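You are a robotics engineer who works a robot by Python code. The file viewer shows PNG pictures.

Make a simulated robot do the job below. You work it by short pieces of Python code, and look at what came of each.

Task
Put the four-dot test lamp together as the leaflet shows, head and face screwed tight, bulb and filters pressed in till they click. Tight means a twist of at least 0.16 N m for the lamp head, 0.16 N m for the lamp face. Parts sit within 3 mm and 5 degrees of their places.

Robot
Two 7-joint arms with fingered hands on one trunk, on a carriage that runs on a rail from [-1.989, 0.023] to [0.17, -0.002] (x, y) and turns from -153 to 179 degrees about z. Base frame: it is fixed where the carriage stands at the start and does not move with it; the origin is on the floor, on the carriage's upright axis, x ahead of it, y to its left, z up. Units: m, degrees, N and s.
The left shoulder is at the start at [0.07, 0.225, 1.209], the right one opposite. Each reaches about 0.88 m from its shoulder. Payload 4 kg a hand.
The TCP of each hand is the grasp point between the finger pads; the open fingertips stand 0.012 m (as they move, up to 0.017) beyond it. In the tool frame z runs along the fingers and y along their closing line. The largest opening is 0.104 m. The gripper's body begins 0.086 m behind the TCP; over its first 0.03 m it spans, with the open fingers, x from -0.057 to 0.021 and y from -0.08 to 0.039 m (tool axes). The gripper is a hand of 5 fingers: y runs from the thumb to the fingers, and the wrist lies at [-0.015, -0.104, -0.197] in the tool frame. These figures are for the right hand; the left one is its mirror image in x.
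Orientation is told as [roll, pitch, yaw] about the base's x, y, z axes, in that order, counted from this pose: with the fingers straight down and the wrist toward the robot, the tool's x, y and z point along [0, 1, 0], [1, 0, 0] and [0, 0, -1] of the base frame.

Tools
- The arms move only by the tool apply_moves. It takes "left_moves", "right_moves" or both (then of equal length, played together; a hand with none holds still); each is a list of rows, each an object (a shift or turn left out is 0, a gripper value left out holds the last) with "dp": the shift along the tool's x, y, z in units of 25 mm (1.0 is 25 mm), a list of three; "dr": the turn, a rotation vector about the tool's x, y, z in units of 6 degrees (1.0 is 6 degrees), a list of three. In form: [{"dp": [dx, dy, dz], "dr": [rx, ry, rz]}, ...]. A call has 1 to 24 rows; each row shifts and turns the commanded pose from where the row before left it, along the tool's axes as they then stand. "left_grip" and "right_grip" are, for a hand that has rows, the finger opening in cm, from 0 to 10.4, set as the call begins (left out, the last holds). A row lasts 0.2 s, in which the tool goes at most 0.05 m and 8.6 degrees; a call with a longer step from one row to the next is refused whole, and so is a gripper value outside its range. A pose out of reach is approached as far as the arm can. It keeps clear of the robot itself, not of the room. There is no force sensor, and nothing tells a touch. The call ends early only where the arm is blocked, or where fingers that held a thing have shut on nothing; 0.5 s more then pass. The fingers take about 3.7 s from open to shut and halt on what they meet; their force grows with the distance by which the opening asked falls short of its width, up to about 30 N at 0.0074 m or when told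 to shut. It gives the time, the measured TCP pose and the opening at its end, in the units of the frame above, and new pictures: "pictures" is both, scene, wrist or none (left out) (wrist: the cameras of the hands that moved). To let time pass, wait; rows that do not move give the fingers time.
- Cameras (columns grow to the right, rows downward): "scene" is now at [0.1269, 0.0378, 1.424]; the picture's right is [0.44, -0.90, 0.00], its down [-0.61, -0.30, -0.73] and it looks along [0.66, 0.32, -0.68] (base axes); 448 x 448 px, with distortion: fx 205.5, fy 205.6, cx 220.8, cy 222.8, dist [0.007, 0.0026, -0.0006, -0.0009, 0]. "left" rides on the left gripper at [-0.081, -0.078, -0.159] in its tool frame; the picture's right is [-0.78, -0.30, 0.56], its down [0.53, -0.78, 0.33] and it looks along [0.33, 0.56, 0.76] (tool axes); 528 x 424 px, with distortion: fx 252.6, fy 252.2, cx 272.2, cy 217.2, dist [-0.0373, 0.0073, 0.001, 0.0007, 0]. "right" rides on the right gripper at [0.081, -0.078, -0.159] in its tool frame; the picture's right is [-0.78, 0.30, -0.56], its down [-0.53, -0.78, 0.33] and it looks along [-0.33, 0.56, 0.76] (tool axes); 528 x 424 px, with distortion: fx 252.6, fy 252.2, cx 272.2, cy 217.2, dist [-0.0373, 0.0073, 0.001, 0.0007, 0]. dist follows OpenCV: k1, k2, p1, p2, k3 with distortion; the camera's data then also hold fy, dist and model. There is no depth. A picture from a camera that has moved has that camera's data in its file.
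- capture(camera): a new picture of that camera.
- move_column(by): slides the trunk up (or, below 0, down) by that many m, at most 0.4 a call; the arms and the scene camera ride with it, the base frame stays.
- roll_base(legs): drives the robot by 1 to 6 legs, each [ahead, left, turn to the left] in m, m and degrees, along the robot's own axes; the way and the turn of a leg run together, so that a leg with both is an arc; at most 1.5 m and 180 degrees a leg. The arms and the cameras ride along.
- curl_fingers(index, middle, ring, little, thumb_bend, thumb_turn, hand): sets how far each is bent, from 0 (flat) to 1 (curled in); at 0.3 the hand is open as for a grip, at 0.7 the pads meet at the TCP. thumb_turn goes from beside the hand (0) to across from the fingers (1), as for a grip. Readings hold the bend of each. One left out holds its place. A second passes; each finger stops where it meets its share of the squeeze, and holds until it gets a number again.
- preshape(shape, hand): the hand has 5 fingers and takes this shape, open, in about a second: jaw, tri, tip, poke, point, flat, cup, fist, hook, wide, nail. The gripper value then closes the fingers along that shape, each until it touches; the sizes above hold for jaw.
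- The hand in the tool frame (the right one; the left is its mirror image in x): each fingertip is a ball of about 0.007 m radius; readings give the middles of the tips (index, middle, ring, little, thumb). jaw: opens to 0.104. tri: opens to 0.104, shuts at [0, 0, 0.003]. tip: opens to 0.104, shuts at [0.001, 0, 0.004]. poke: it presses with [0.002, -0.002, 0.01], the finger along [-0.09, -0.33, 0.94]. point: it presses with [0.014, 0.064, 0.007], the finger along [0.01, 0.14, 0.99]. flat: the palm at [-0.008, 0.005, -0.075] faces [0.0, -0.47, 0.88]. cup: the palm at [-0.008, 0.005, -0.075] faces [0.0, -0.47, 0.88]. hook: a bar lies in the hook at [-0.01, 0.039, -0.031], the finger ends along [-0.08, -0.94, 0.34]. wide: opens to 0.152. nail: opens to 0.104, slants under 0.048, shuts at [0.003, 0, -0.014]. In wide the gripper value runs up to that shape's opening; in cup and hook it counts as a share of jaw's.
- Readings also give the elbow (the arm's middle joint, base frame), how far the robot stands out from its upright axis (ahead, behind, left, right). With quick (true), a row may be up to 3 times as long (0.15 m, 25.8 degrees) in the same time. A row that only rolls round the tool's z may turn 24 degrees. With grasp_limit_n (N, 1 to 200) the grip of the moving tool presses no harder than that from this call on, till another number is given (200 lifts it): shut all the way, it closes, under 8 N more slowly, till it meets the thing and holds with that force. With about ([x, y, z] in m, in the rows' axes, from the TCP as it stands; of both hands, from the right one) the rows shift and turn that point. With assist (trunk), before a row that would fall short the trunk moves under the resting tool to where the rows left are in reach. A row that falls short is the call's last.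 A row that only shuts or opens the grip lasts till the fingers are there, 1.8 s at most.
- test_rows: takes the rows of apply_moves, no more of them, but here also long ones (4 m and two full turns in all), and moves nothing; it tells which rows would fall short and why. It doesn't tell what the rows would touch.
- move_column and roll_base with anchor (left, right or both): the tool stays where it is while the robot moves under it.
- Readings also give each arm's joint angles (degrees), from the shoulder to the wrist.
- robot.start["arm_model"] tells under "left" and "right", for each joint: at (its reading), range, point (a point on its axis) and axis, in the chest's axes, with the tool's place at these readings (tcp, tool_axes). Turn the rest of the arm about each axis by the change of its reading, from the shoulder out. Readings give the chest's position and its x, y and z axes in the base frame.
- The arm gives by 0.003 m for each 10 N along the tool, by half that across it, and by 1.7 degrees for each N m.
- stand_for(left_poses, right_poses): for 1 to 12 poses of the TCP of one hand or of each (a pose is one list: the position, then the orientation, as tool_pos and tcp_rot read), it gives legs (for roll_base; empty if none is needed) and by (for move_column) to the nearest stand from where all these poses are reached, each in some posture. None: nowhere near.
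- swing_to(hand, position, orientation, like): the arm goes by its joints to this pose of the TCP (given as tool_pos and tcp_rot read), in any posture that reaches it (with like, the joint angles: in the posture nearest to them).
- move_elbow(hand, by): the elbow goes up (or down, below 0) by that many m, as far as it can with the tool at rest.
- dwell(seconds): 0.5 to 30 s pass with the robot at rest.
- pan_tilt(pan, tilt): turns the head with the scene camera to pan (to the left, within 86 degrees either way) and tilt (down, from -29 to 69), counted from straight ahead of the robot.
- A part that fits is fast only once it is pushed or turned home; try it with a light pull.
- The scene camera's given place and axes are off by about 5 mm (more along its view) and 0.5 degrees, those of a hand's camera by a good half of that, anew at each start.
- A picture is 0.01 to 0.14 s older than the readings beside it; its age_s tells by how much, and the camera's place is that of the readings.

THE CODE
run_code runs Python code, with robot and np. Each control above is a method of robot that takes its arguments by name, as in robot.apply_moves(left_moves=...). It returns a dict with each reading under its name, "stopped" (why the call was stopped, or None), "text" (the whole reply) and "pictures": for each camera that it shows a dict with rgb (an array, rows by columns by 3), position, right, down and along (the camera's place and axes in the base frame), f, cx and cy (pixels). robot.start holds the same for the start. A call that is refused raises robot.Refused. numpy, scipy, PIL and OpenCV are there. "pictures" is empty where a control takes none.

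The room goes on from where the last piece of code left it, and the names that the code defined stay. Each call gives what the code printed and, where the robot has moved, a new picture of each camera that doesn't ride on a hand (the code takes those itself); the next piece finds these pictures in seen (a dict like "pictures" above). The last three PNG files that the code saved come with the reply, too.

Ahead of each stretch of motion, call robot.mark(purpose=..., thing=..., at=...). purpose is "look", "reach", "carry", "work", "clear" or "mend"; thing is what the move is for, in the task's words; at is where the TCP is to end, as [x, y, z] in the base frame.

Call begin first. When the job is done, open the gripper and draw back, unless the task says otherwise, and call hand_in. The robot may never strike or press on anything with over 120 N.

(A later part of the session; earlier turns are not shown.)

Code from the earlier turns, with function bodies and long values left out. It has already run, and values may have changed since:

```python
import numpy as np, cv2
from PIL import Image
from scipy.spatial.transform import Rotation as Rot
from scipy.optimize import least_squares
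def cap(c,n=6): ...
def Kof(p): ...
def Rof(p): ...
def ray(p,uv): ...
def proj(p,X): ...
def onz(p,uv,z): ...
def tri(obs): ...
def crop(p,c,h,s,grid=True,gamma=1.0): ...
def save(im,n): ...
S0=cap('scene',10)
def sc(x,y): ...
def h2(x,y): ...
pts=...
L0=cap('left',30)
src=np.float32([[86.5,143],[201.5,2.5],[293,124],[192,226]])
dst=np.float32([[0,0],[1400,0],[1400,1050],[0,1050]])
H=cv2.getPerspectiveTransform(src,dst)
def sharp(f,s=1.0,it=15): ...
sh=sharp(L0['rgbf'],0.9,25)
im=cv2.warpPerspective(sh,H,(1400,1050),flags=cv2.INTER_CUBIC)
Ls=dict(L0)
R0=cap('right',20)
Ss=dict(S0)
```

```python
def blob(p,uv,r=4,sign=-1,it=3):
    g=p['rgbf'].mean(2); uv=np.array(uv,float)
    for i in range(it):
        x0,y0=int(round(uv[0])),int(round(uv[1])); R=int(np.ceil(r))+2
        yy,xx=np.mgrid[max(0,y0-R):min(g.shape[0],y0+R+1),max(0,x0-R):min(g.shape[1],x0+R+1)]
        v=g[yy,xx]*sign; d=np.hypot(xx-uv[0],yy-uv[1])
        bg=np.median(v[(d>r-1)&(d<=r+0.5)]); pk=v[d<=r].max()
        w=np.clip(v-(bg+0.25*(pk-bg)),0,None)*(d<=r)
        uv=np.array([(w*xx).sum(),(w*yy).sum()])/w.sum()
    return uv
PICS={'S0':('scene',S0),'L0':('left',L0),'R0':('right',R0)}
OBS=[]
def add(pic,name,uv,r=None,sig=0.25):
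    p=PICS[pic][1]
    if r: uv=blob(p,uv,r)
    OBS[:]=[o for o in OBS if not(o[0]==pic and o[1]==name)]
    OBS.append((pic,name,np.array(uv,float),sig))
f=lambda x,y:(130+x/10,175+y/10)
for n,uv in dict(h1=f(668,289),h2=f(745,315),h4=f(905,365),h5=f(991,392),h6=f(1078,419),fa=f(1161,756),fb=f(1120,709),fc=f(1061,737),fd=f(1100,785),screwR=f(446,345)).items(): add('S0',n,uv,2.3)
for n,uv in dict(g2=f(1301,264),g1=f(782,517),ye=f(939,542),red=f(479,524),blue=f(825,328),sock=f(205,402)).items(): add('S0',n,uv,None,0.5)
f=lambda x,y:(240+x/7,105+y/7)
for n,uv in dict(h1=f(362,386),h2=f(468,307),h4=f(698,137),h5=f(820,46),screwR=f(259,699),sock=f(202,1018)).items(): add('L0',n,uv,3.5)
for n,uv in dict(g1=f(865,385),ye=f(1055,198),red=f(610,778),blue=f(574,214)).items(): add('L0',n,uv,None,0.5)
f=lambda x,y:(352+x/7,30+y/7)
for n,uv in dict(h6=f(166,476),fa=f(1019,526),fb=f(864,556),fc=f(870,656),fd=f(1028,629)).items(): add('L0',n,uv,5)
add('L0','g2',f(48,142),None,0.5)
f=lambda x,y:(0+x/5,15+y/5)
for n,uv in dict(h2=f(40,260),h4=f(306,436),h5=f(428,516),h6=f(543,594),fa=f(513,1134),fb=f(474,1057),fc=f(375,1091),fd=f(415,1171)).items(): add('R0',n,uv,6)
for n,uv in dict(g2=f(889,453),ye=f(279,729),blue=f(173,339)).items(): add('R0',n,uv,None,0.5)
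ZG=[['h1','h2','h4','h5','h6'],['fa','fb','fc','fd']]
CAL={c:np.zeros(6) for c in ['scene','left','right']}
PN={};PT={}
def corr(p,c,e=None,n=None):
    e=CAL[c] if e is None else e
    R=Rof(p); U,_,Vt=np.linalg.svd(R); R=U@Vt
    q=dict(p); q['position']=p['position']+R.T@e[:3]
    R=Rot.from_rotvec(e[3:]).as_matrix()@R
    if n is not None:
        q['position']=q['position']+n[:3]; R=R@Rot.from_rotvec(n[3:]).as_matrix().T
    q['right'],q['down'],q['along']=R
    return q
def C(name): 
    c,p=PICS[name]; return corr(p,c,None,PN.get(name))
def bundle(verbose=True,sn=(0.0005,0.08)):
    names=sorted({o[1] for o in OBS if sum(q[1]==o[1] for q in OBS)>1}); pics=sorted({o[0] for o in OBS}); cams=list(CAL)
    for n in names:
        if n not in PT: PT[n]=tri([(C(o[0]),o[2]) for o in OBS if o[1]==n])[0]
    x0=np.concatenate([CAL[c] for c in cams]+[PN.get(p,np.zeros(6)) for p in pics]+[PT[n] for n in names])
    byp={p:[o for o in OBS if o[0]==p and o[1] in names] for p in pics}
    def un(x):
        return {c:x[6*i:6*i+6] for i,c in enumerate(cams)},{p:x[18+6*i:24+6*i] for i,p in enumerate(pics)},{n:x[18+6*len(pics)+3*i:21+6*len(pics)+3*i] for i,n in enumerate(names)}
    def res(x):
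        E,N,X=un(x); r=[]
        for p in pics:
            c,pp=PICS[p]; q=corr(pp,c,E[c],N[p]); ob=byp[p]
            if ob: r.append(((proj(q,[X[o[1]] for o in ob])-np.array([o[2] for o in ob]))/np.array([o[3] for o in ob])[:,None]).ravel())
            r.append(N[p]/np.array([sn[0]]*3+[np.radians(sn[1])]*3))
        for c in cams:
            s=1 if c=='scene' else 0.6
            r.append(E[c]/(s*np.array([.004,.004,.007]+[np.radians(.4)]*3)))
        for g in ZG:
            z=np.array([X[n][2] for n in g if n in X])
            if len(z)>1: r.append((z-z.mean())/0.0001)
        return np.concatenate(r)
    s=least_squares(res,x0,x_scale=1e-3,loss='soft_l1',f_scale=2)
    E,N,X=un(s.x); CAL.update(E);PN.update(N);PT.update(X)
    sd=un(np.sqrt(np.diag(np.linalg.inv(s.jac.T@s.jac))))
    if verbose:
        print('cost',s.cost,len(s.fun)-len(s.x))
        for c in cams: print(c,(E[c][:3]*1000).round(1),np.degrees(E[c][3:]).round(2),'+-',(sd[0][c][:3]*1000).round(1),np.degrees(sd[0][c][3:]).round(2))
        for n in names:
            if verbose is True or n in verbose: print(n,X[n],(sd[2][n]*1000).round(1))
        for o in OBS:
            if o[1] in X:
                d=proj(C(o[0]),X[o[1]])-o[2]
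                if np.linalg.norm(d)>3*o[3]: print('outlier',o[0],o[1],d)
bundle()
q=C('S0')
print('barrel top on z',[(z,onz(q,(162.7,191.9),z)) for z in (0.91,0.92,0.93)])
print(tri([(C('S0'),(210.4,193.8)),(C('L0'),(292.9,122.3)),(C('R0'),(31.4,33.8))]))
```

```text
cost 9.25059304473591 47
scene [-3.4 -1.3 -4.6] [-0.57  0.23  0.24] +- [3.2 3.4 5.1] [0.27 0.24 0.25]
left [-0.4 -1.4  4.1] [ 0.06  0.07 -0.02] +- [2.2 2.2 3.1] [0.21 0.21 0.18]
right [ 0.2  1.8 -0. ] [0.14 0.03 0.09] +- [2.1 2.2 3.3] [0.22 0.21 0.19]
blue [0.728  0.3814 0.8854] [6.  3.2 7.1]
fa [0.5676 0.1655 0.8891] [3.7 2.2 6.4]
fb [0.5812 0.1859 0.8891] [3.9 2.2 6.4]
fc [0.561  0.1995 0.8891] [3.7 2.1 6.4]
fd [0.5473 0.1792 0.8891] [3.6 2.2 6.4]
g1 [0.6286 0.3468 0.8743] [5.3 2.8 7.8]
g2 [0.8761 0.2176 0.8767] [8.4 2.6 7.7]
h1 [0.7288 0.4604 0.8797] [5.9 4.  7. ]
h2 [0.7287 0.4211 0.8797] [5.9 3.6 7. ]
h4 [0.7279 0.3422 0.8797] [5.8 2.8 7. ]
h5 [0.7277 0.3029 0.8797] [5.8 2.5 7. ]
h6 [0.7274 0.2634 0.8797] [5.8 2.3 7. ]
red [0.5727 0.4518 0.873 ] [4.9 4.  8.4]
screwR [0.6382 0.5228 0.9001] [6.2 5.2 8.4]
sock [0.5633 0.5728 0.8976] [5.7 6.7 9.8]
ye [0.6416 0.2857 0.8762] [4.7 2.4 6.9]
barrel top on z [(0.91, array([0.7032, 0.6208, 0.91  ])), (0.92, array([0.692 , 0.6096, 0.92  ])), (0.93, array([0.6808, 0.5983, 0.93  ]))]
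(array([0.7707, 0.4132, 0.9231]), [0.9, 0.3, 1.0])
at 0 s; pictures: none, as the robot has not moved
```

```python
OBS[:]=[o for o in OBS if o[1]!='screwR']; PT.pop('screwR')
AM=robot.start['arm_model']
R_0=np.array([[0,1,0],[1,0,0],[0,0,-1.]]).T
def Rt(rpy): return Rot.from_euler('xyz',rpy,degrees=True).as_matrix()@R_0
def rpy_of(R): return Rot.from_matrix(R@R_0.T).as_euler('xyz',degrees=True)
def rod(a,t):
    K=np.array([[0,-a[2],a[1]],[a[2],0,-a[0]],[-a[1],a[0],0]]); return np.eye(3)+np.sin(t)*K+(1-np.cos(t))*K@K
def fk(h,q,pts=False):
    m=AM[h]; R=np.eye(3); t=np.zeros(3); P=[];A=[]
    for i in range(7):
        a=np.array(m['axis'][i]);a=a/np.linalg.norm(a); p=np.array(m['point'][i]); P.append(R@p+t);A.append(R@a)
        Ri=rod(a,np.radians(q[i]-m['at'][i])); t=t+R@(p-Ri@p); R=R@Ri
    o=(R@np.array(m['tcp'])+t,R@np.array(m['tool_axes']).T)
    return o+(np.array(P),np.array(A)) if pts else o
def ik(h,p,R,q0,n=40):
    rg=np.array(AM[h]['range']); q=np.array(q0,float); mid=rg.mean(1); hw=(rg[:,1]-rg[:,0])/2
    for i in range(n):
        t,Rq,P,A=fk(h,q,True)
        e=np.r_[p-t,0.3*Rot.from_matrix(R@Rq.T).as_rotvec()]
        if np.linalg.norm(e)<2e-4 and i>3: break
        J=np.vstack([np.cross(A,t-P).T,0.3*A.T]); Ji=J.T@np.linalg.inv(J@J.T+1e-4*np.eye(6))
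        dq=np.degrees(Ji@e)+(np.eye(7)-Ji@J)@(-6*((q-mid)/hw)**5)
        dq*=min(1,15/np.abs(dq).max()); q=np.clip(q+dq,rg[:,0]+2,rg[:,1]-2)
    return q,np.linalg.norm(e)
def tochest(st,p,R):
    Rz=Rot.from_euler('z',st[1],degrees=True).as_matrix(); return Rz.T@(np.array(p)-[st[0],0,st[2]]),Rz.T@R
q0=robot.start['left_joint angles']
for st in [(0.165,hd,z) for hd in (-10,0,15,30) for z in (1.11,1.21,1.31,1.40)]:
    q,e=ik('left',*tochest(st,[0.68,0.60,0.95],Rt([0,0,0])),q0,100)
    out=[]
    for sg in (1,-1):
        qq=q.copy();y=0
        while abs(y)<200:
            q2,e2=ik('left',*tochest(st,[0.68,0.60,0.95],Rt([0,0,y+sg*5])),qq)
            if e2>1e-3: break
            y+=sg*5;qq=q2
        out.append((y,qq.round()))
    e3=ik('left',*tochest(st,[0.88,0.217,0.875],Rt([0,0,-20])),q0,100)[1]
    print(st,round(e,4),out,round(e3,4))
```

```text
(0.165, -10, 1.11) 0.0001 [(185, array([ -60.,  128.,    8.,   35.,  134., -112.,  156.])), (-85, array([ -60.,  108.,   40.,   31.,  145., -105., -117.]))] 0.0
(0.165, -10, 1.21) 0.0 [(165, array([  89.,   68., -103.,   49.,   83., -113.,  154.])), (-90, array([  59.,   67.,  -32.,   24.,   90., -113., -122.]))] 0.0
(0.165, -10, 1.31) 0.0 [(185, array([  68.,   39.,   76.,   12.,  -82., -108.,  141.])), (-80, array([  50.,   61.,  -18.,   15.,   82., -102., -124.]))] 0.0
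(0.165, -10, 1.4) 0.0 [(160, array([ 53.,  31.,  58.,  22., -63., -96., 122.])), (-60, array([  39.,   55.,    6.,   11.,   72.,  -87., -116.]))] 0.0
(0.165, 0, 1.11) 0.0001 [(130, array([ 106.,   60., -109.,   65.,   71., -113.,  128.])), (-80, array([  86.,   58.,  -57.,   24.,   98., -113., -106.]))] 0.0
(0.165, 0, 1.21) 0.0001 [(165, array([  88.,   49., -103.,   36.,   83., -113.,  150.])), (-85, array([  77.,   50.,  -44.,   10.,   84., -109., -123.]))] 0.0
(0.165, 0, 1.31) 0.0 [(165, array([  64.,   25.,   36.,   20.,  -52., -108.,  126.])), (-70, array([  58.,   50.,  -20.,   16.,   76.,  -97., -113.]))] 0.0
(0.165, 0, 1.4) 0.0 [(145, array([ 53.,  22.,  31.,  24., -47., -94., 114.])), (-50, array([  43.,   46.,   -3.,   20.,   73.,  -81., -101.]))] 0.0001
(0.165, 15, 1.11) 0.0 [(140, array([  97.,   27., -102.,   33.,   71., -113.,  124.])), (-60, array([  86.,   36.,  -45.,   18.,   86., -102.,  -90.]))] 0.0001
(0.165, 15, 1.21) 0.0 [(145, array([  79.,   21.,  -63.,   23.,   35., -112.,  123.])), (-60, array([ 77.,  34., -41.,  15.,  83., -95., -98.]))] 0.0
(0.165, 15, 1.31) 0.0001 [(135, array([  64.,   14.,  -16.,   23.,  -13., -101.,  111.])), (-50, array([ 66.,  33., -29.,  15.,  78., -83., -95.]))] 0.0002
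(0.165, 15, 1.4) 0.0 [(120, array([ 57.,  12., -11.,  20., -21., -84., 103.])), (-35, array([ 59.,  30., -19.,  10.,  73., -68., -92.]))] 0.0394
(0.165, 30, 1.11) 0.0 [(115, array([  89.,    3.,  -65.,   21.,   29., -102.,   94.])), (-35, array([ 89.,  16., -41.,  12.,  77., -86., -72.]))] 0.0639
(0.165, 30, 1.21) 0.0 [(115, array([ 79.,   1., -51.,  18.,  13., -95.,  96.])), (-30, array([ 75.,  19., -37.,  24.,  75., -78., -66.]))] 0.0651
(0.165, 30, 1.31) 0.0 [(105, array([ 69.,   1., -42.,  19.,   2., -82.,  91.])), (-20, array([ 65.,  18., -34.,  24.,  70., -65., -62.]))] 0.0821
(0.165, 30, 1.4) 0.0 [(85, array([ 59.,   3., -41.,  22.,  -0., -65.,  79.])), (-5, array([ 60.,  14., -31.,  16.,  66., -49., -56.]))] 0.1149
at 0 s; pictures: none, as the robot has not moved
```

```python
robot.mark(purpose='reach',thing='battery',at=[0.59,0.457,1.115])
ST=robot.roll_base(legs=[[0.165,0,0]])
print(ST['text'])
def snap(name,c='left',n=12):
    p=cap(c,n); PICS[name]=(c,p); p['st']=ST; return p
snap('S1','scene',6);snap('L1','left',20);snap('R1','right',12)
def marks(name,s=2,names=None):
    q=C(name); im=cv2.warpAffine(q['rgb'],np.array([[s,0,0],[0,s,0.]]),(q['rgb'].shape[1]*s,q['rgb'].shape[0]*s),flags=cv2.INTER_CUBIC)
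    for n,X in PT.items():
        if names is not None and n not in names: continue
        if (X-q['position'])@q['along']<0.05: continue
        u=proj(q,X)*s
        if np.abs(u).max()<3000: cv2.circle(im,(int(u[0]),int(u[1])),1,(0,255,255),-1); cv2.putText(im,n,(int(u[0])+6,int(u[1])-6),0,0.4,(0,255,255),1)
    return im
save(marks('S1'),'a.png');save(marks('L1'),'b.png');save(marks('R1'),'c.png')
```

```text
clock: 1.9
left_tool_pos: [0.5914, 0.4557, 1.112]
left_tcp_rot: [0.0, 0.2, 0.1]
left_gripper_width: 0.1038
left_shape: jaw
left_bend: [0.3, 0.3, 0.3, 0.3, 0.3, 0.97]
left_fingertips: [[-0.0066, 0.0575, 0.0025], [0.0103, 0.0589, 0.0035], [0.0276, 0.06, 0.0], [0.0426, 0.0569, -0.0192], [0.0005, -0.0591, 0.0015]]
left_joint angles: [7.1, 66.7, 31.7, 119.6, 72.3, -99.4, 16.0]
left_elbow: [0.267, 0.5372, 1.0858]
right_tool_pos: [0.7166, 0.0344, 1.1405]
right_tcp_rot: [0.0, 0.1, 0.0]
right_gripper_width: 0.1035
right_shape: jaw
right_bend: [0.3, 0.3, 0.3, 0.3, 0.3, 0.97]
right_fingertips: [[0.0057, 0.0577, 0.0032], [-0.0106, 0.0592, 0.0037], [-0.0282, 0.0586, 0.0002], [-0.0438, 0.0571, -0.0186], [-0.0002, -0.0595, 0.0024]]
right_joint angles: [105.9, 14.8, -86.6, 96.8, -110.4, 90.3, -98.7]
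right_elbow: [0.5519, -0.2928, 1.3031]
trunk travel left (down, up): [-0.704, 0.236]
robot x, y, heading: [0.1633, -0.0011, 0.2]
stands out: [0.629, 2.375, 0.613, 0.349]
chest position: [0.1658, -0.0025, 1.2093]
chest axes: [[1.0, -0.0001, -0.0014], [0.0001, 1.0, -0.0001], [0.0014, 0.0001, 1.0]]
head pan, tilt: [26.2, 42.8]
at 2 s; pictures: scene, a.png, b.png, c.png
```

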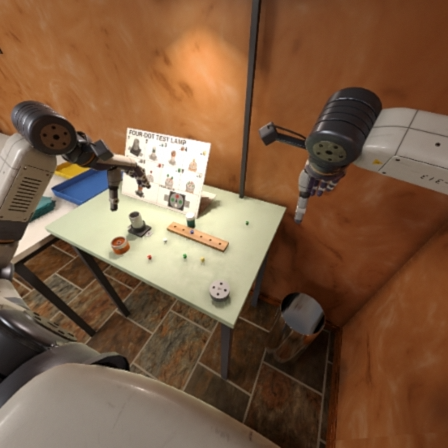

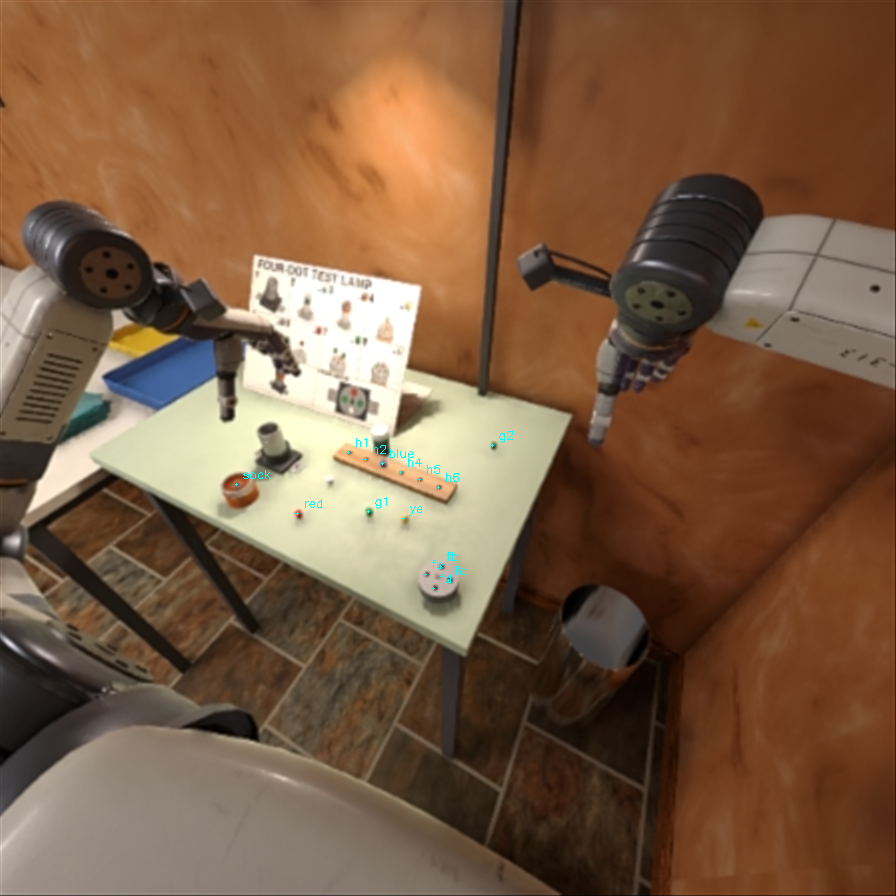

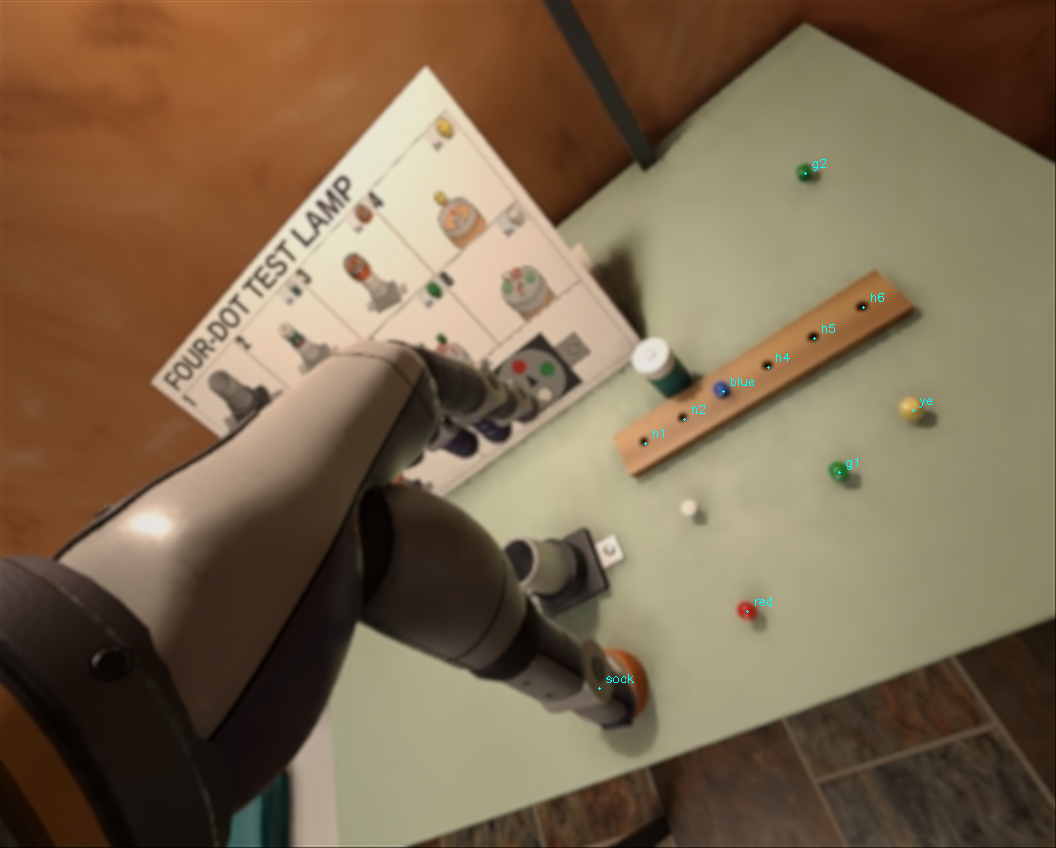

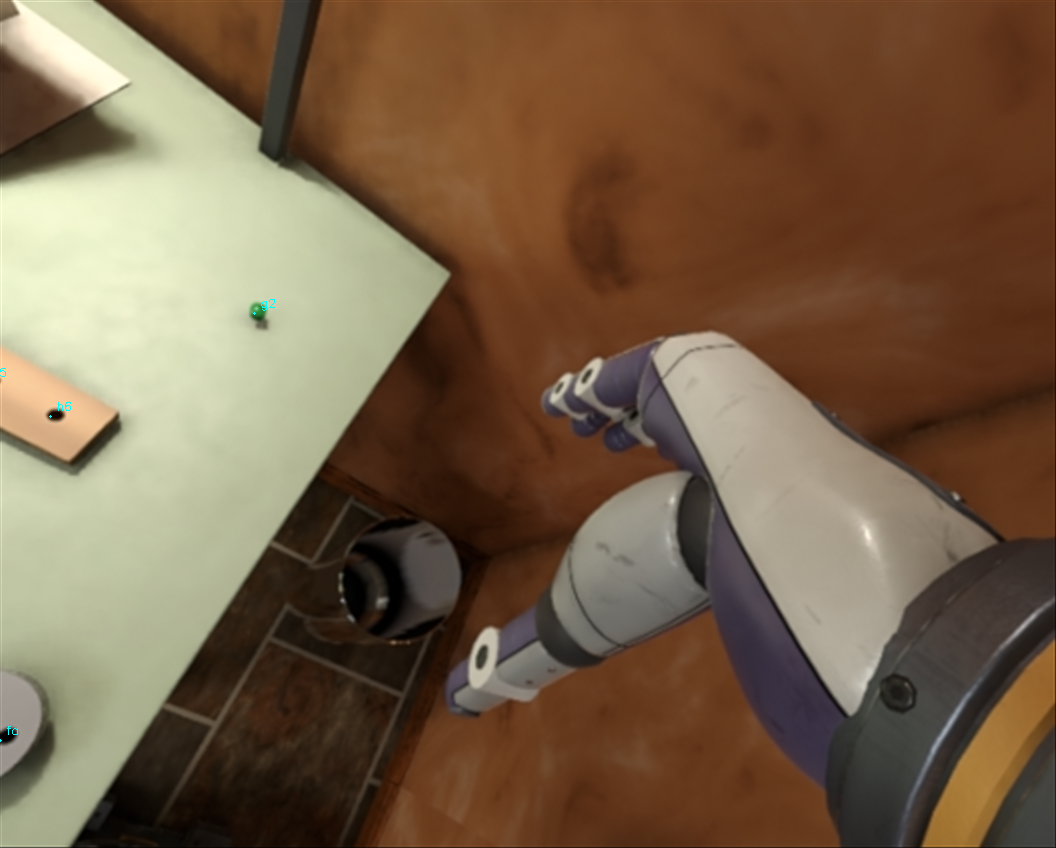

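```python
def auto(pic,names,rad=0.0065):
    q=C(pic)
    for n in names:
        u=proj(q,PT[n]); d=(PT[n]-q['position'])@q['along']
        r=max(2.3,rad*q['f']/d+0.5)
        add(pic,n,u,r)
def cblob(p,uv,r,col):
    a=p['rgbf']; s=a.sum(2)+30
    v={'g':(a[...,1]-a[...,0])/s,'r':(a[...,0]-a[...,1])/s,'y':(a[...,0]-a[...,2])/s,'b':(a[...,2]-a[...,0])/s}[col]
    uv=np.array(uv,float); S=6
    for i in range(3):
        R=int(r)+3; M=np.array([[1/S,0,uv[0]-R],[0,1/S,uv[1]-R]])
        w=cv2.warpAffine(v,M,(2*R*S+1,)*2,flags=cv2.INTER_CUBIC|cv2.WARP_INVERSE_MAP)
        yy,xx=np.mgrid[0:2*R*S+1,0:2*R*S+1]/S-R; d=np.hypot(xx,yy)
        bg=np.median(w[(d>r)&(d<r+1.5)]); pk=np.median(w[d<r*0.5]); m=(w>(bg+pk)/2)&(d<r)
        cs,_=cv2.findContours(m.astype(np.uint8),cv2.RETR_EXTERNAL,cv2.CHAIN_APPROX_NONE); c=cv2.convexHull(max(cs,key=cv2.contourArea)); mm=cv2.moments(c)
        uv=uv+np.array([mm['m10'],mm['m01']])/mm['m00']/S-R
    return uv
COL=dict(g1='g',g2='g',ye='y',red='r',blue='b')
def autoc(pic,names):
    q=C(pic)
    for n in names:
        u=proj(q,PT[n]); d=(PT[n]-q['position'])@q['along']
        add(pic,n,cblob(q,u,max(3.5,0.012*q['f']/d),COL[n]),None,0.5)
H5=['h1','h2','h4','h5','h6'];F4=['fa','fb','fc','fd']
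auto('S1',H5+F4);auto('L1',H5);auto('R1',['h6'])
for p in ['S0','S1','L0','L1']: autoc(p,COL)
autoc('R1',['g2']);autoc('R0',['g2','ye','blue'])
add('S0','bat',(210.4,193.8),None,0.6);add('L0','bat',(292.9,122.3),None,0.5);add('R0','bat',(31.4,33.8),None,0.5);add('L1','bat',(325.3,177.3),None,0.5)
add('L0','screwR',(277,204.9),3);add('L1','screwR',(304.7,275.5),4)
add('L1','tc',(402.3,11.3),None,0.7);add('R1','tc',(225.3,136.7),None,0.7);add('R0','tc',(250.5,101.3),None,0.7);add('S1','tc',(286,207),None,0.7);add('S0','tc',sc(1285,540),None,0.7)
bundle(sn=(0.001,0.1))
save(crop(C('L1'),(300,235),(80,85),7),'a.png');save(crop(C('S1'),(150,230),(50,35),12),'b.png')
```

```text
cost 16.452257746801557 111
scene [-1.8 -1.8 -6.3] [-0.47  0.29 -0.02] +- [2.7 3.  3.5] [0.24 0.2  0.2 ]
left [-0.5 -0.5  4.4] [0.09 0.19 0.03] +- [2.1 2.  2.9] [0.19 0.21 0.16]
right [0.4 1.4 0.5] [ 0.18 -0.05 -0.03] +- [2.  2.1 2.9] [0.21 0.19 0.18]
bat [0.7752 0.4148 0.9203] [3.4 2.6 4. ]
blue [0.7334 0.3835 0.8815] [3.2 2.5 4.1]
fa [0.5699 0.1652 0.8852] [2.6 2.1 3.8]
fb [0.5837 0.1857 0.8852] [2.6 2.1 3.8]
fc [0.5633 0.1995 0.8852] [2.6 2.1 3.8]
fd [0.5494 0.179  0.8851] [2.5 2.1 3.8]
g1 [0.6304 0.348  0.8721] [2.9 2.3 4.2]
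g2 [0.8832 0.2175 0.8717] [4.  2.4 4.4]
h1 [0.7342 0.4634 0.8748] [3.2 2.7 3.9]
h2 [0.7339 0.4235 0.8748] [3.1 2.6 3.9]
h4 [0.7328 0.3436 0.8748] [3.1 2.3 3.9]
h5 [0.7325 0.3038 0.8748] [3.1 2.2 3.9]
h6 [0.732  0.2639 0.8748] [3.1 2.2 3.9]
red [0.5731 0.453  0.8723] [2.8 2.6 4.3]
screwR [0.6639 0.5377 0.8662] [3.2 3.1 4.4]
sock [0.5643 0.5753 0.8958] [4.7 4.8 7.6]
tc [1.0691 0.1013 0.8591] [6.4 2.9 5.5]
ye [0.6446 0.286  0.8708] [2.8 2.2 4. ]
outlier S0 blue [-0.9982  2.2851]
at 2 s; pictures: a.png, b.png
```

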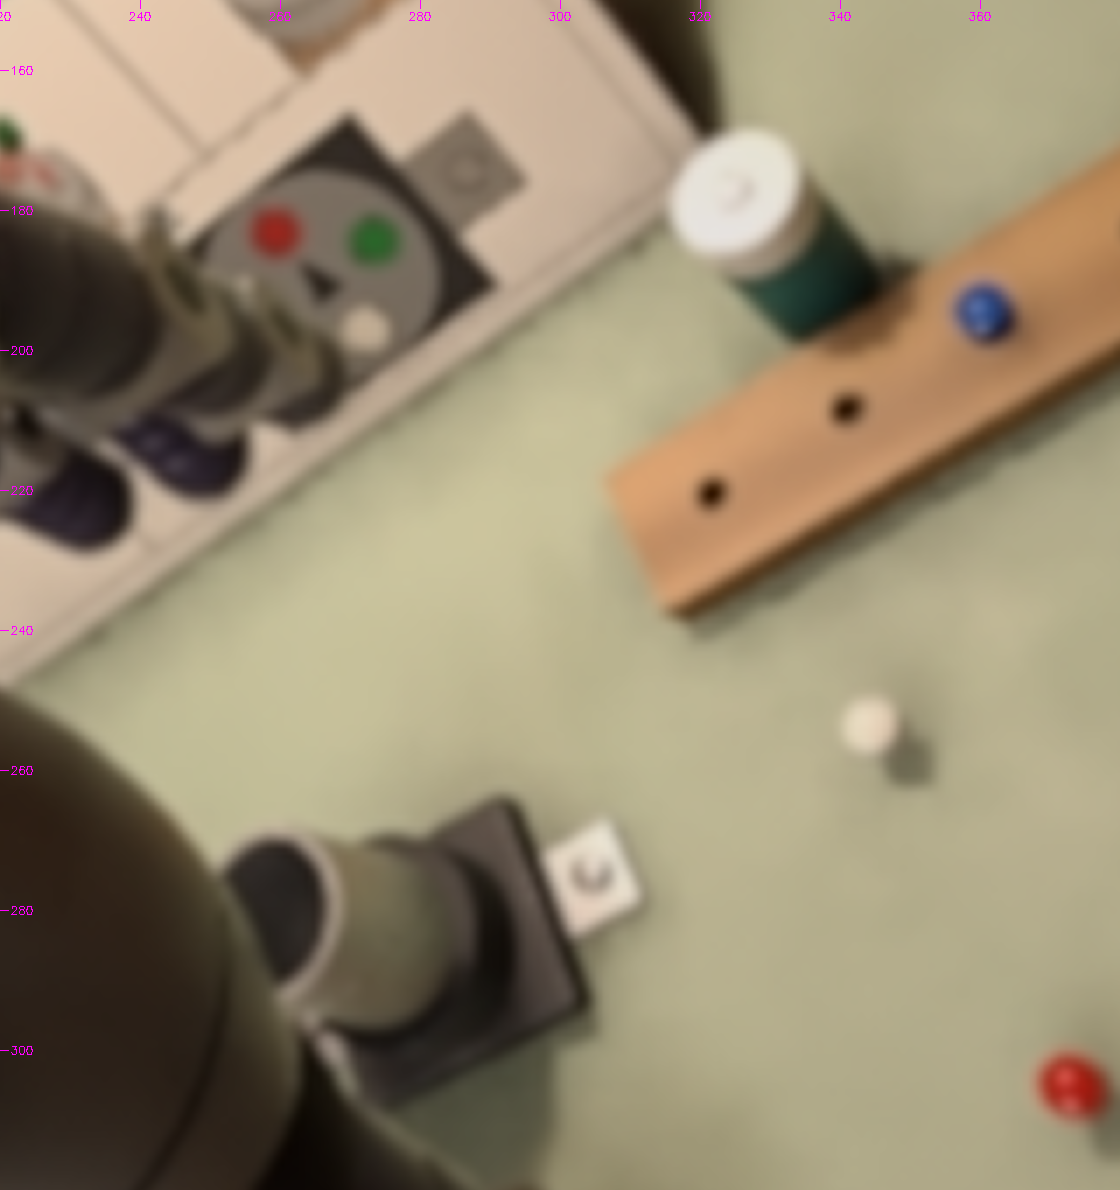

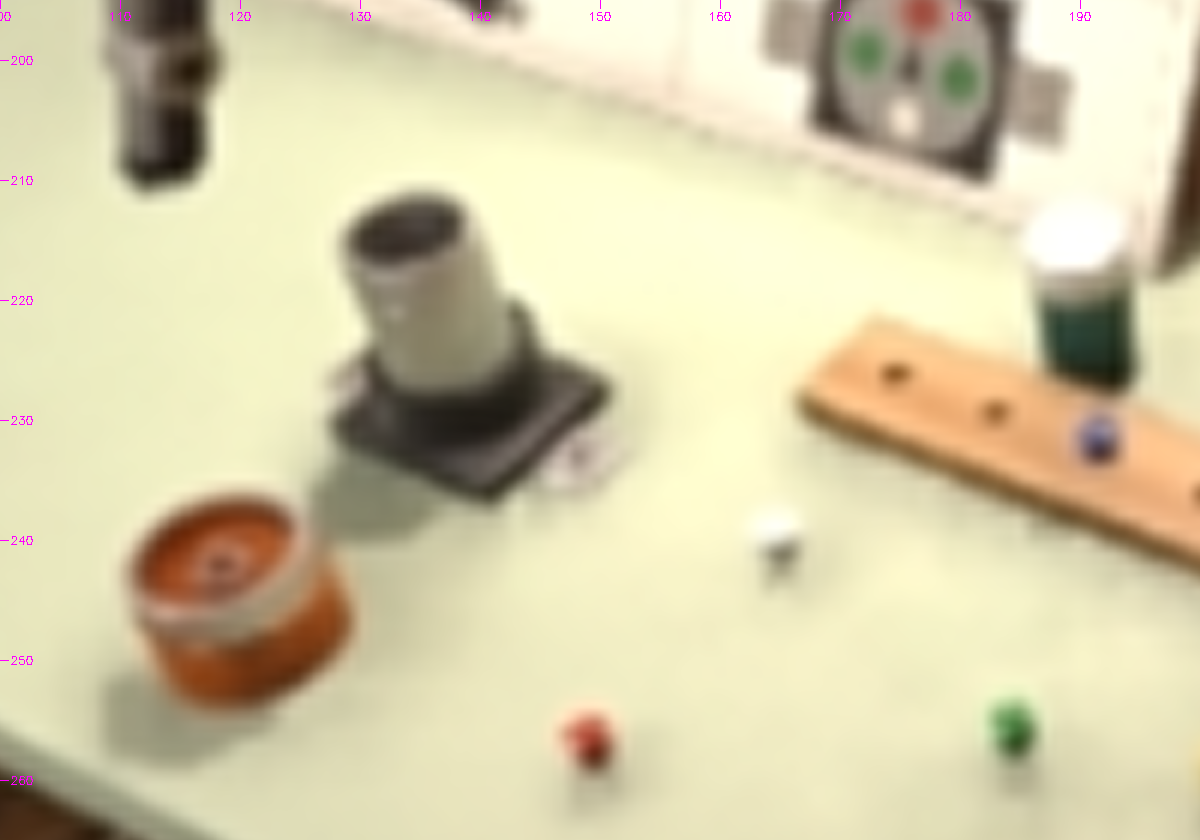

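```python
OBS[:]=[o for o in OBS if not(o[0]=='S0' and o[1]=='blue')]
print('barrel',tri([(C('S0'),(162.7,191.9)),(C('S1'),(133.8,214)),(C('L1'),(258.3,280.2))]))
CMD={'left':[np.array([0.5910,0.4560,1.1132]),Rt([0,0.05,0.05])],'right':[np.array(ST['right_tool_pos']),Rt(ST['right_tcp_rot'])]}
def plan(h,wps,v=0.03,w=7.5,ease=True):
    # wps: list of (pos,rpy or R); returns poses per row on a path with rounded speed
    P=[CMD[h][0]]+[np.array(p,float) for p,_ in wps]; Rs=[CMD[h][1]]+[(Rt(r) if np.shape(r)==(3,) else r) for _,r in wps]
    vs=v if np.ndim(v) else [v]*len(wps); out=[]
    for i in range(len(wps)):
        rv=Rot.from_matrix(Rs[i].T@Rs[i+1]).as_rotvec()
        n=max(1,int(np.ceil(max(np.linalg.norm(P[i+1]-P[i])/vs[i],np.degrees(np.linalg.norm(rv))/w)-1e-6)))
        for k in range(1,n+1):
            s=k/n; out.append((P[i]+s*(P[i+1]-P[i]),Rs[i]@Rot.from_rotvec(rv*s).as_matrix()))
    return out
def rows_of(h,poses):
    p,R=CMD[h]; rows=[]
    for p2,R2 in poses:
        rows.append({'dp':(R.T@(p2-p)/0.025).round(6).tolist(),'dr':(np.degrees(Rot.from_matrix(R.T@R2).as_rotvec())/6).round(6).tolist()}); p,R=p2,R2
    return rows
LOG=[]
def status(h='left'):
    print('t',ST['clock'],'stop:',ST['stopped'],'| pos',ST[h+'_tool_pos'],'rot',ST[h+'_tcp_rot'],'w',ST[h+'_gripper_width'],'| err mm',((np.array(ST[h+'_tool_pos'])-CMD[h][0])*1000).round(1),'deg',np.degrees(Rot.from_matrix(Rt(ST[h+'_tcp_rot'])@CMD[h][1].T).as_rotvec()).round(2))
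    print('   q',ST[h+'_joint angles'],'chest',ST['chest position'])
    print('   tips',(np.array(ST[h+'_fingertips'])*1000).round(1).tolist())
def go(wps,h='left',v=0.03,w=7.5,grip=None,lim=None,pad=0,pre=0,test=True,show=True):
    global ST
    poses=[tuple(CMD[h])]*pre+(plan(h,wps,v,w) if wps else []); poses+=[poses[-1] if poses else tuple(CMD[h])]*pad
    for i in range(0,len(poses),24):
        ch=poses[i:i+24]; kw={h+'_moves':rows_of(h,ch)}
        if grip is not None: kw[h+'_grip']=grip
        if lim is not None: kw['grasp_limit_n']=lim
        ST=robot.apply_moves(**kw); CMD[h]=list(ch[-1]); LOG.append((h,CMD[h][0].copy(),CMD[h][1].copy(),ST))
        if ST['stopped']: print('STOPPED',ST['text']); break
    if show: status(h)
def tst(wps,h='left',v=0.06,w=15):
    r=robot.test_rows(**{h+'_moves':rows_of(h,plan(h,wps,v,w))[:24]}); print(r['text'][:600])
W=[([0.775,0.413,0.965],[0,0,0])]
tst(W)
robot.mark(purpose='reach',thing='battery',at=[0.775,0.413,0.912])
go(W,grip=6.0,v=0.028)
print(ST['text'])
snap('L2');save(marks('L2'),'a.png')
```

```text
barrel (array([0.665 , 0.5813, 0.9456]), [0.2, 0.3, 0.3])
every row is in reach
left fingertips at the last pose, as now bent (base frame): [[0.832, 0.406, 0.963], [0.833, 0.423, 0.962], [0.834, 0.44, 0.966], [0.831, 0.455, 0.985], [0.715, 0.412, 0.964]]
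t 4.2 stop: None | pos [0.7738, 0.4119, 0.965] rot [0.0, 0.2, 0.1] w 0.0591 | err mm [-1.2 -1.1  0. ] deg [-0.   0.2  0.1]
   q [36.3, 51.2, -17.9, 92.9, 49.2, -77.4, 13.6] chest [0.1638, -0.0016, 1.2093]
   tips [[-6.2, 37.0, 3.9], [11.3, 36.6, 5.0], [27.4, 36.9, 0.6], [42.4, 40.7, -12.6], [-0.3, -37.2, 2.8]]
clock: 4.2
left_tool_pos: [0.7738, 0.4119, 0.965]
left_tcp_rot: [0.0, 0.2, 0.1]
left_gripper_width: 0.0591
left_shape: jaw
left_bend: [0.47, 0.47, 0.47, 0.47, 0.49, 1.0]
left_fingertips: [[-0.0062, 0.037, 0.0039], [0.0113, 0.0366, 0.005], [0.0274, 0.0369, 0.0006], [0.0424, 0.0407, -0.0126], [-0.0003, -0.0372, 0.0028]]
left_joint angles: [36.3, 51.2, -17.9, 92.9, 49.2, -77.4, 13.6]
left_elbow: [0.3784, 0.4879, 1.0466]
right_tool_pos: [0.7161, 0.0346, 1.1406]
right_tcp_rot: [0.0, 0.0, 0.0]
right_gripper_width: 0.1035
right_shape: jaw
right_bend: [0.3, 0.3, 0.3, 0.3, 0.3, 0.97]
right_fingertips: [[0.0057, 0.0577, 0.0032], [-0.0106, 0.0592, 0.0037], [-0.0282, 0.0586, 0.0002], [-0.0438, 0.0571, -0.0186], [-0.0002, -0.0595, 0.0024]]
right_joint angles: [105.9, 14.8, -86.6, 96.7, -110.4, 90.3, -98.7]
right_elbow: [0.5519, -0.2928, 1.3031]
left joints allow a turn about the tool's z of: [110.0, -160.0]
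trunk travel left (down, up): [-0.704, 0.236]
robot x, y, heading: [0.1635, -0.0011, 0.2]
stands out: [0.68, 2.375, 0.561, 0.349]
chest position: [0.1638, -0.0016, 1.2093]
chest axes: [[1.0, 0.0, 0.0002], [0.0, 1.0, -0.0001], [-0.0002, 0.0001, 1.0]]
head pan, tilt: [26.2, 42.8]
at 4 s; pictures: scene, a.png
```

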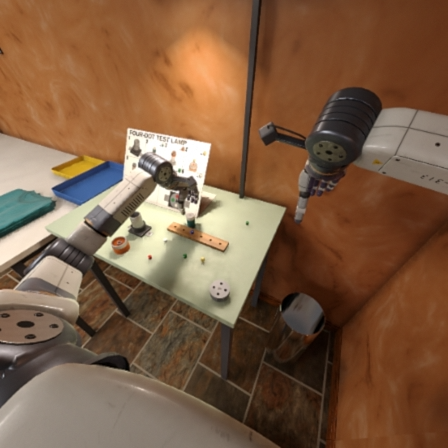

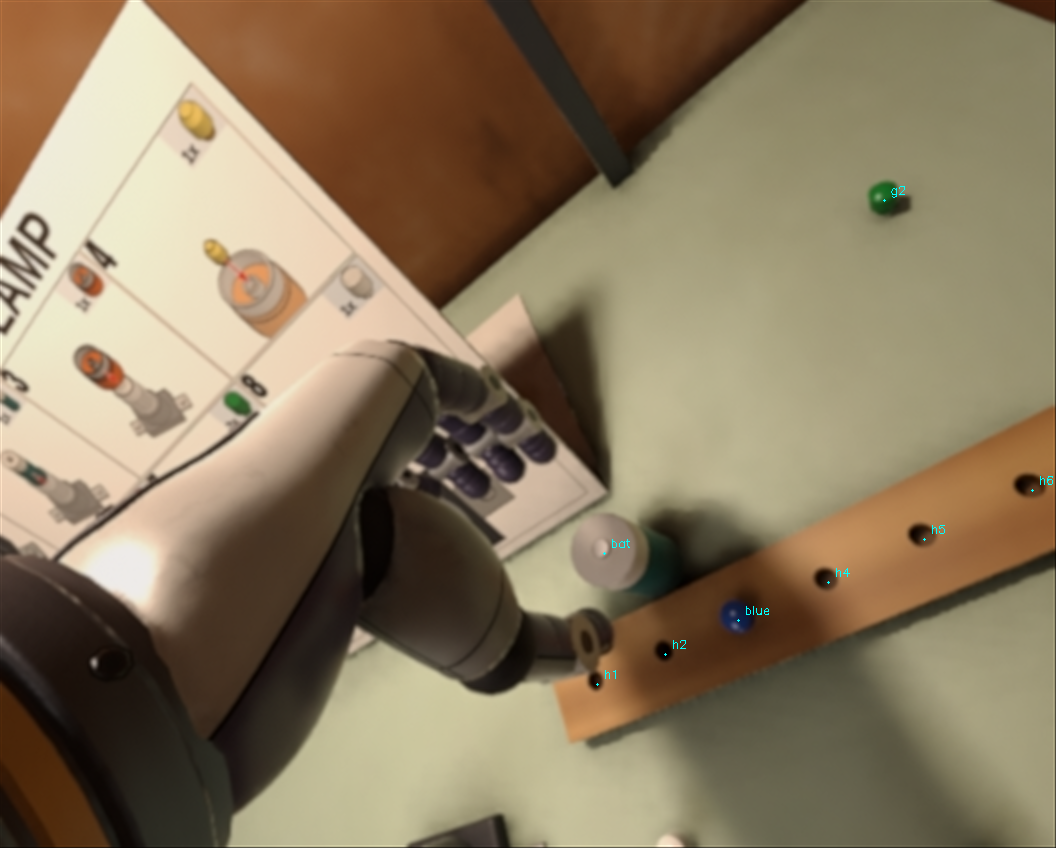

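```python
auto('L2',['h2','h4','h5','h6']);autoc('L2',['g2','blue'])
def circ(c,r,n=72,a0=0,a1=360):
    t=np.radians(np.linspace(a0,a1,n,endpoint=(a1-a0<360))); return np.array(c)+r*np.c_[np.cos(t),np.sin(t),0*t]
from scipy.ndimage import map_coordinates,gaussian_filter1d
def samp(p,uv): return np.stack([map_coordinates(p['rgbf'][...,k],[uv[...,1],uv[...,0]],order=3,mode='nearest') for k in range(3)],-1)
def edges(q,c,r,a0=0,a1=360,win=2.5,sign=0,n=48):
    u=proj(q,circ(c,r,n,a0,a1)); t=proj(q,circ(c,r,n,a0+.5,a1+.5))-u; nn=np.c_[t[:,1],-t[:,0]]; nn/=np.linalg.norm(nn,axis=1)[:,None]
    nn*=np.sign(((u-proj(q,c))*nn).sum(1))[:,None]
    s=np.arange(-win,win+.01,0.1); V=samp(q,u[:,None]+s[None,:,None]*nn[:,None]); G=gaussian_filter1d(V,4,axis=1,order=1,mode='nearest')
    g=np.linalg.norm(G,axis=2) if sign==0 else sign*G.sum(2)
    k=g.argmax(1); return u+s[k][:,None]*nn,g.max(1)*10
def fitc(q,c,r,a0=0,a1=360,win=2.5,sign=0,fixr=False,it=3):
    c=np.array(c,float)
    for i in range(it):
        e,g=edges(q,c,r,a0,a1,win if i==0 else min(win,2),sign); X=np.array([onz(q,u,c[2]) for u in e])[:,:2]; w=np.minimum(g/np.median(g),1)
        s=least_squares(lambda x:w*(np.linalg.norm(X-x[:2],axis=1)-(r if fixr else x[2]))*1000,[c[0],c[1],r],loss='cauchy',f_scale=0.3,x_scale=1e-3)
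        c[:2]=s.x[:2]; r=r if fixr else s.x[2]
    return c,r,float(np.median(np.abs(s.fun)))
def over(q,cen,h,s,curves=(),pts=(),gamma=1):
    u0=proj(q,cen) if len(cen)==3 else cen; im=crop(q,u0,h,s,gamma=gamma); hw,hh=(h,h) if np.isscalar(h) else h
    o=np.array([int(round(u0[0]-hw)),int(round(u0[1]-hh))])
    for cv_ in curves:
        for u in (proj(q,cv_)-o)*s: cv2.circle(im,(int(round(u[0])),int(round(u[1]))),1,(0,255,255),-1)
    for X in pts:
        u=(proj(q,X)-o)*s; cv2.drawMarker(im,(int(round(u[0])),int(round(u[1]))),(255,255,0),0,9,1)
    return im
for n in ['L2','L1','L0','R0']:
    c,r,e=fitc(C(n),PT['bat'],0.016,win=3,sign=-1); print(n,c,r,e); add(n,'bat',proj(C(n),c),None,0.3 if n=='L2' else 0.5)
add('S0','bar',(162.7,191.9),None,0.3);add('S1','bar',(133.8,214),None,0.3);add('L1','bar',(258.3,280.2),None,0.7)
bundle(sn=(0.001,0.1))
def tipsW(st,h='left'): return np.array(st[h+'_tool_pos'])+np.array(st[h+'_fingertips'])@Rt(st[h+'_tcp_rot']).T
def ball(q,c,r=0.007,n=40):
    d=c-q['position'];d/=np.linalg.norm(d);a=np.cross(d,[0,0,1.]);a/=np.linalg.norm(a);b=np.cross(d,a);t=np.linspace(0,2*np.pi,n,endpoint=False)
    return c+r*(np.outer(np.cos(t),a)+np.outer(np.sin(t),b))
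q=C('L2');b=PT['bat']
save(over(q,(290,275),(75,75),7,[circ(b,0.0165),circ(b-[0,0,0.06],0.0165)]+[ball(q,t) for t in tipsW(ST)],gamma=0.7),'a.png')
b=PT['bar']
save(np.hstack([over(C(n),b-[0,0,0.03],35,9,[circ(b,0.0205),circ(b,0.0175),circ(b-[0,0,0.06],0.0205)]) for n in ['L1','S1']]),'b.png')
save(crop(q,(95,150),(95,115),5),'c.png')
```

```text
L2 [0.7772 0.4171 0.9203] 0.0173434458063868 0.21543059138256182
L1 [0.7755 0.4152 0.9203] 0.016480770091538848 0.1729886825964314
L0 [0.7751 0.4154 0.9203] 0.01642520702616611 0.22195247627869158
R0 [0.7751 0.4146 0.9203] 0.016640421749389737 0.19128936846845093
cost 16.47237843132024 126
scene [-1.3 -1.2 -6.9] [-0.57  0.29  0.05] +- [2.6 3.  3.3] [0.23 0.2  0.19]
left [-0.4  0.1  4.8] [-0.01  0.22  0.06] +- [2.  1.9 2.9] [0.15 0.18 0.16]
right [0.8 0.9 0.4] [ 0.08 -0.12  0.01] +- [2.  2.  2.8] [0.19 0.19 0.17]
bar [0.6657 0.5816 0.9459] [3.4 3.7 4.4]
bat [0.7763 0.4163 0.9203] [2.7 2.2 3.2]
blue [0.7344 0.3837 0.8813] [2.6 2.1 3.2]
fa [0.5713 0.1649 0.8845] [2.4 2.  3.2]
fb [0.5851 0.1855 0.8845] [2.4 2.  3.2]
fc [0.5646 0.1993 0.8845] [2.4 2.  3.1]
fd [0.5508 0.1787 0.8845] [2.4 2.  3.2]
g1 [0.6317 0.3482 0.8717] [2.6 2.1 3.6]
g2 [0.8841 0.2175 0.8726] [3.  2.2 3.4]
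h1 [0.7355 0.4638 0.8746] [2.7 2.3 3.1]
h2 [0.7351 0.4237 0.8746] [2.6 2.2 3.1]
h4 [0.7344 0.3441 0.8746] [2.6 2.1 3.1]
h5 [0.7341 0.304  0.8746] [2.6 2.  3.1]
h6 [0.7336 0.2639 0.8746] [2.5 2.  3.1]
red [0.5742 0.4534 0.8717] [2.6 2.3 3.7]
screwR [0.6653 0.5383 0.8655] [2.9 2.5 3.9]
sock [0.5649 0.5755 0.8959] [4.6 4.3 7.1]
tc [1.0709 0.1015 0.8602] [5.1 2.7 4.6]
ye [0.6459 0.2861 0.8703] [2.5 2.  3.3]
at 4 s; pictures: a.png, b.png, c.png
```

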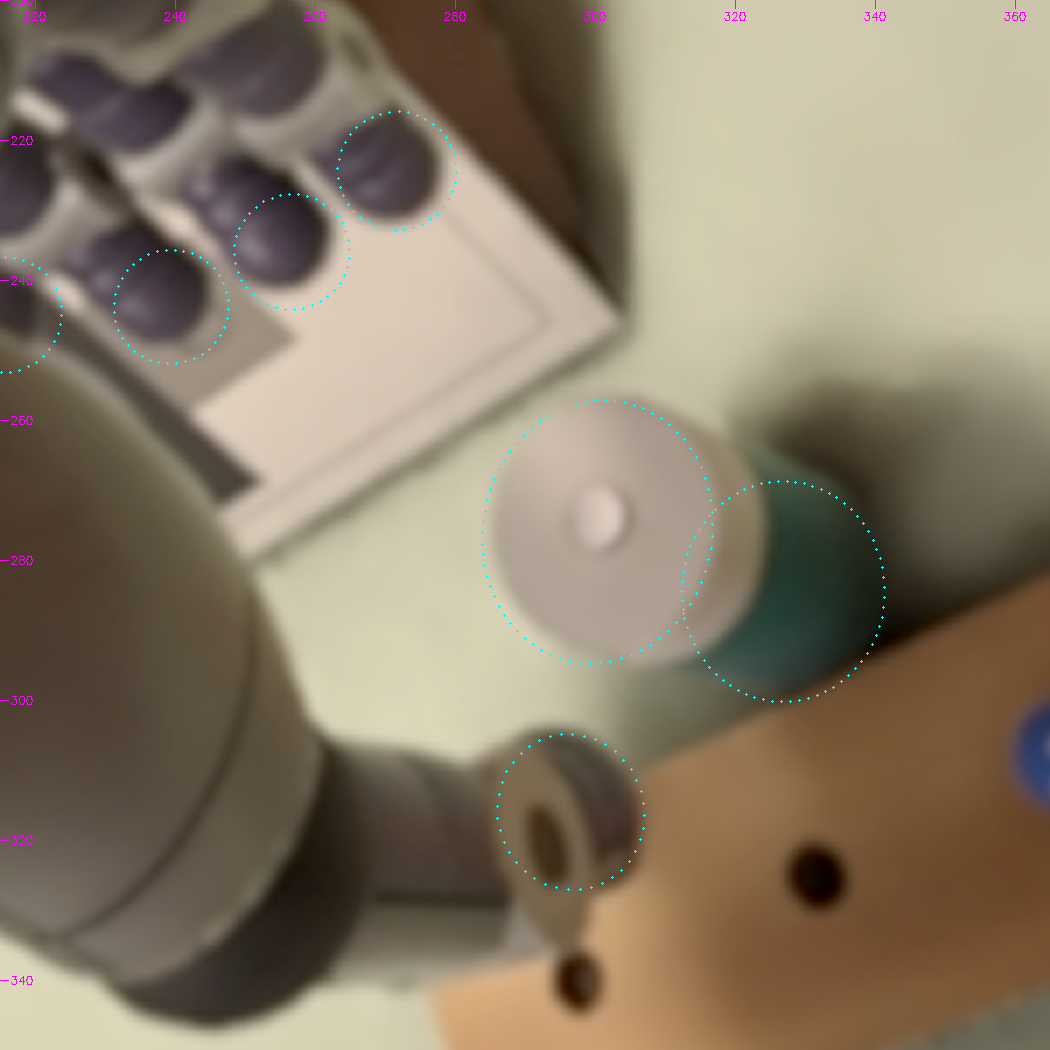

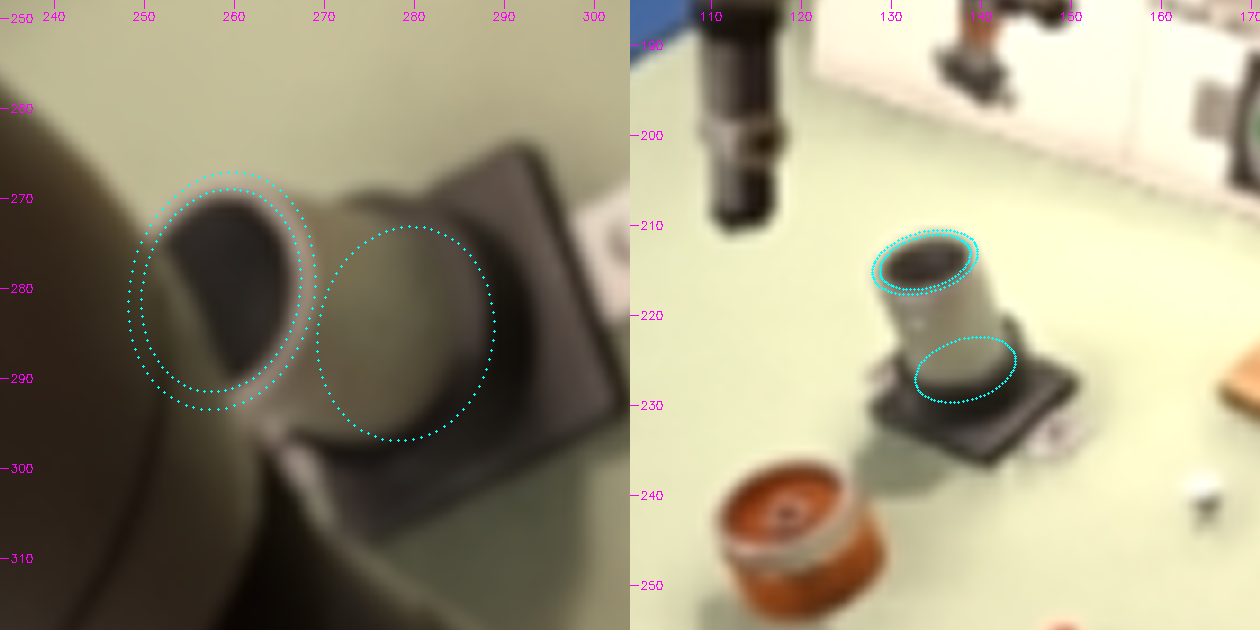

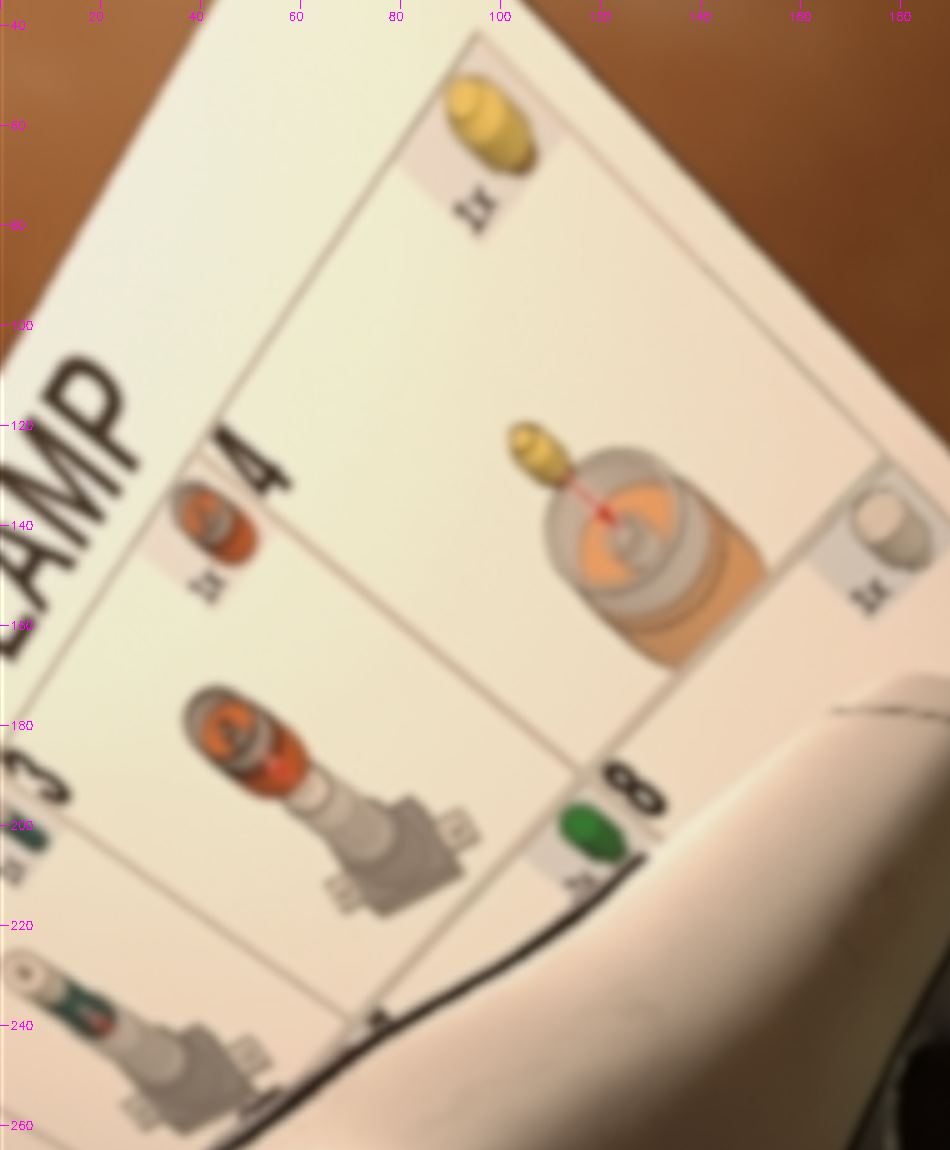

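```python
go([([0.7762,0.4142,0.914],[0,0,0])],v=0.013,grip=5.0,show=False)
go([],pad=1,grip=2.3,lim=15)
snap('L3')
q=C('L3');b=PT['bat']
save(over(q,(300,275),(90,75),6,[circ(b,0.016),circ(b-[0,0,0.06],0.016)]+[ball(q,t) for t in tipsW(ST)],gamma=0.7),'a.png')
```

```text
t 6.7 stop: None | pos [0.7765, 0.4125, 0.913] rot [0.0, 0.1, 0.1] w 0.0207 | err mm [ 0.3 -1.7 -1. ] deg [-0.   0.1  0.1]
   q [31.4, 49.9, -18.4, 90.5, 47.0, -71.0, 12.8] chest [0.1641, -0.0017, 1.2093]
   tips [[-5.9, 15.6, 4.3], [11.1, 16.6, 4.7], [26.5, 19.6, -0.2], [42.6, 20.5, -11.8], [-1.2, -14.7, 1.6]]
at 7 s; pictures: scene, a.png
```

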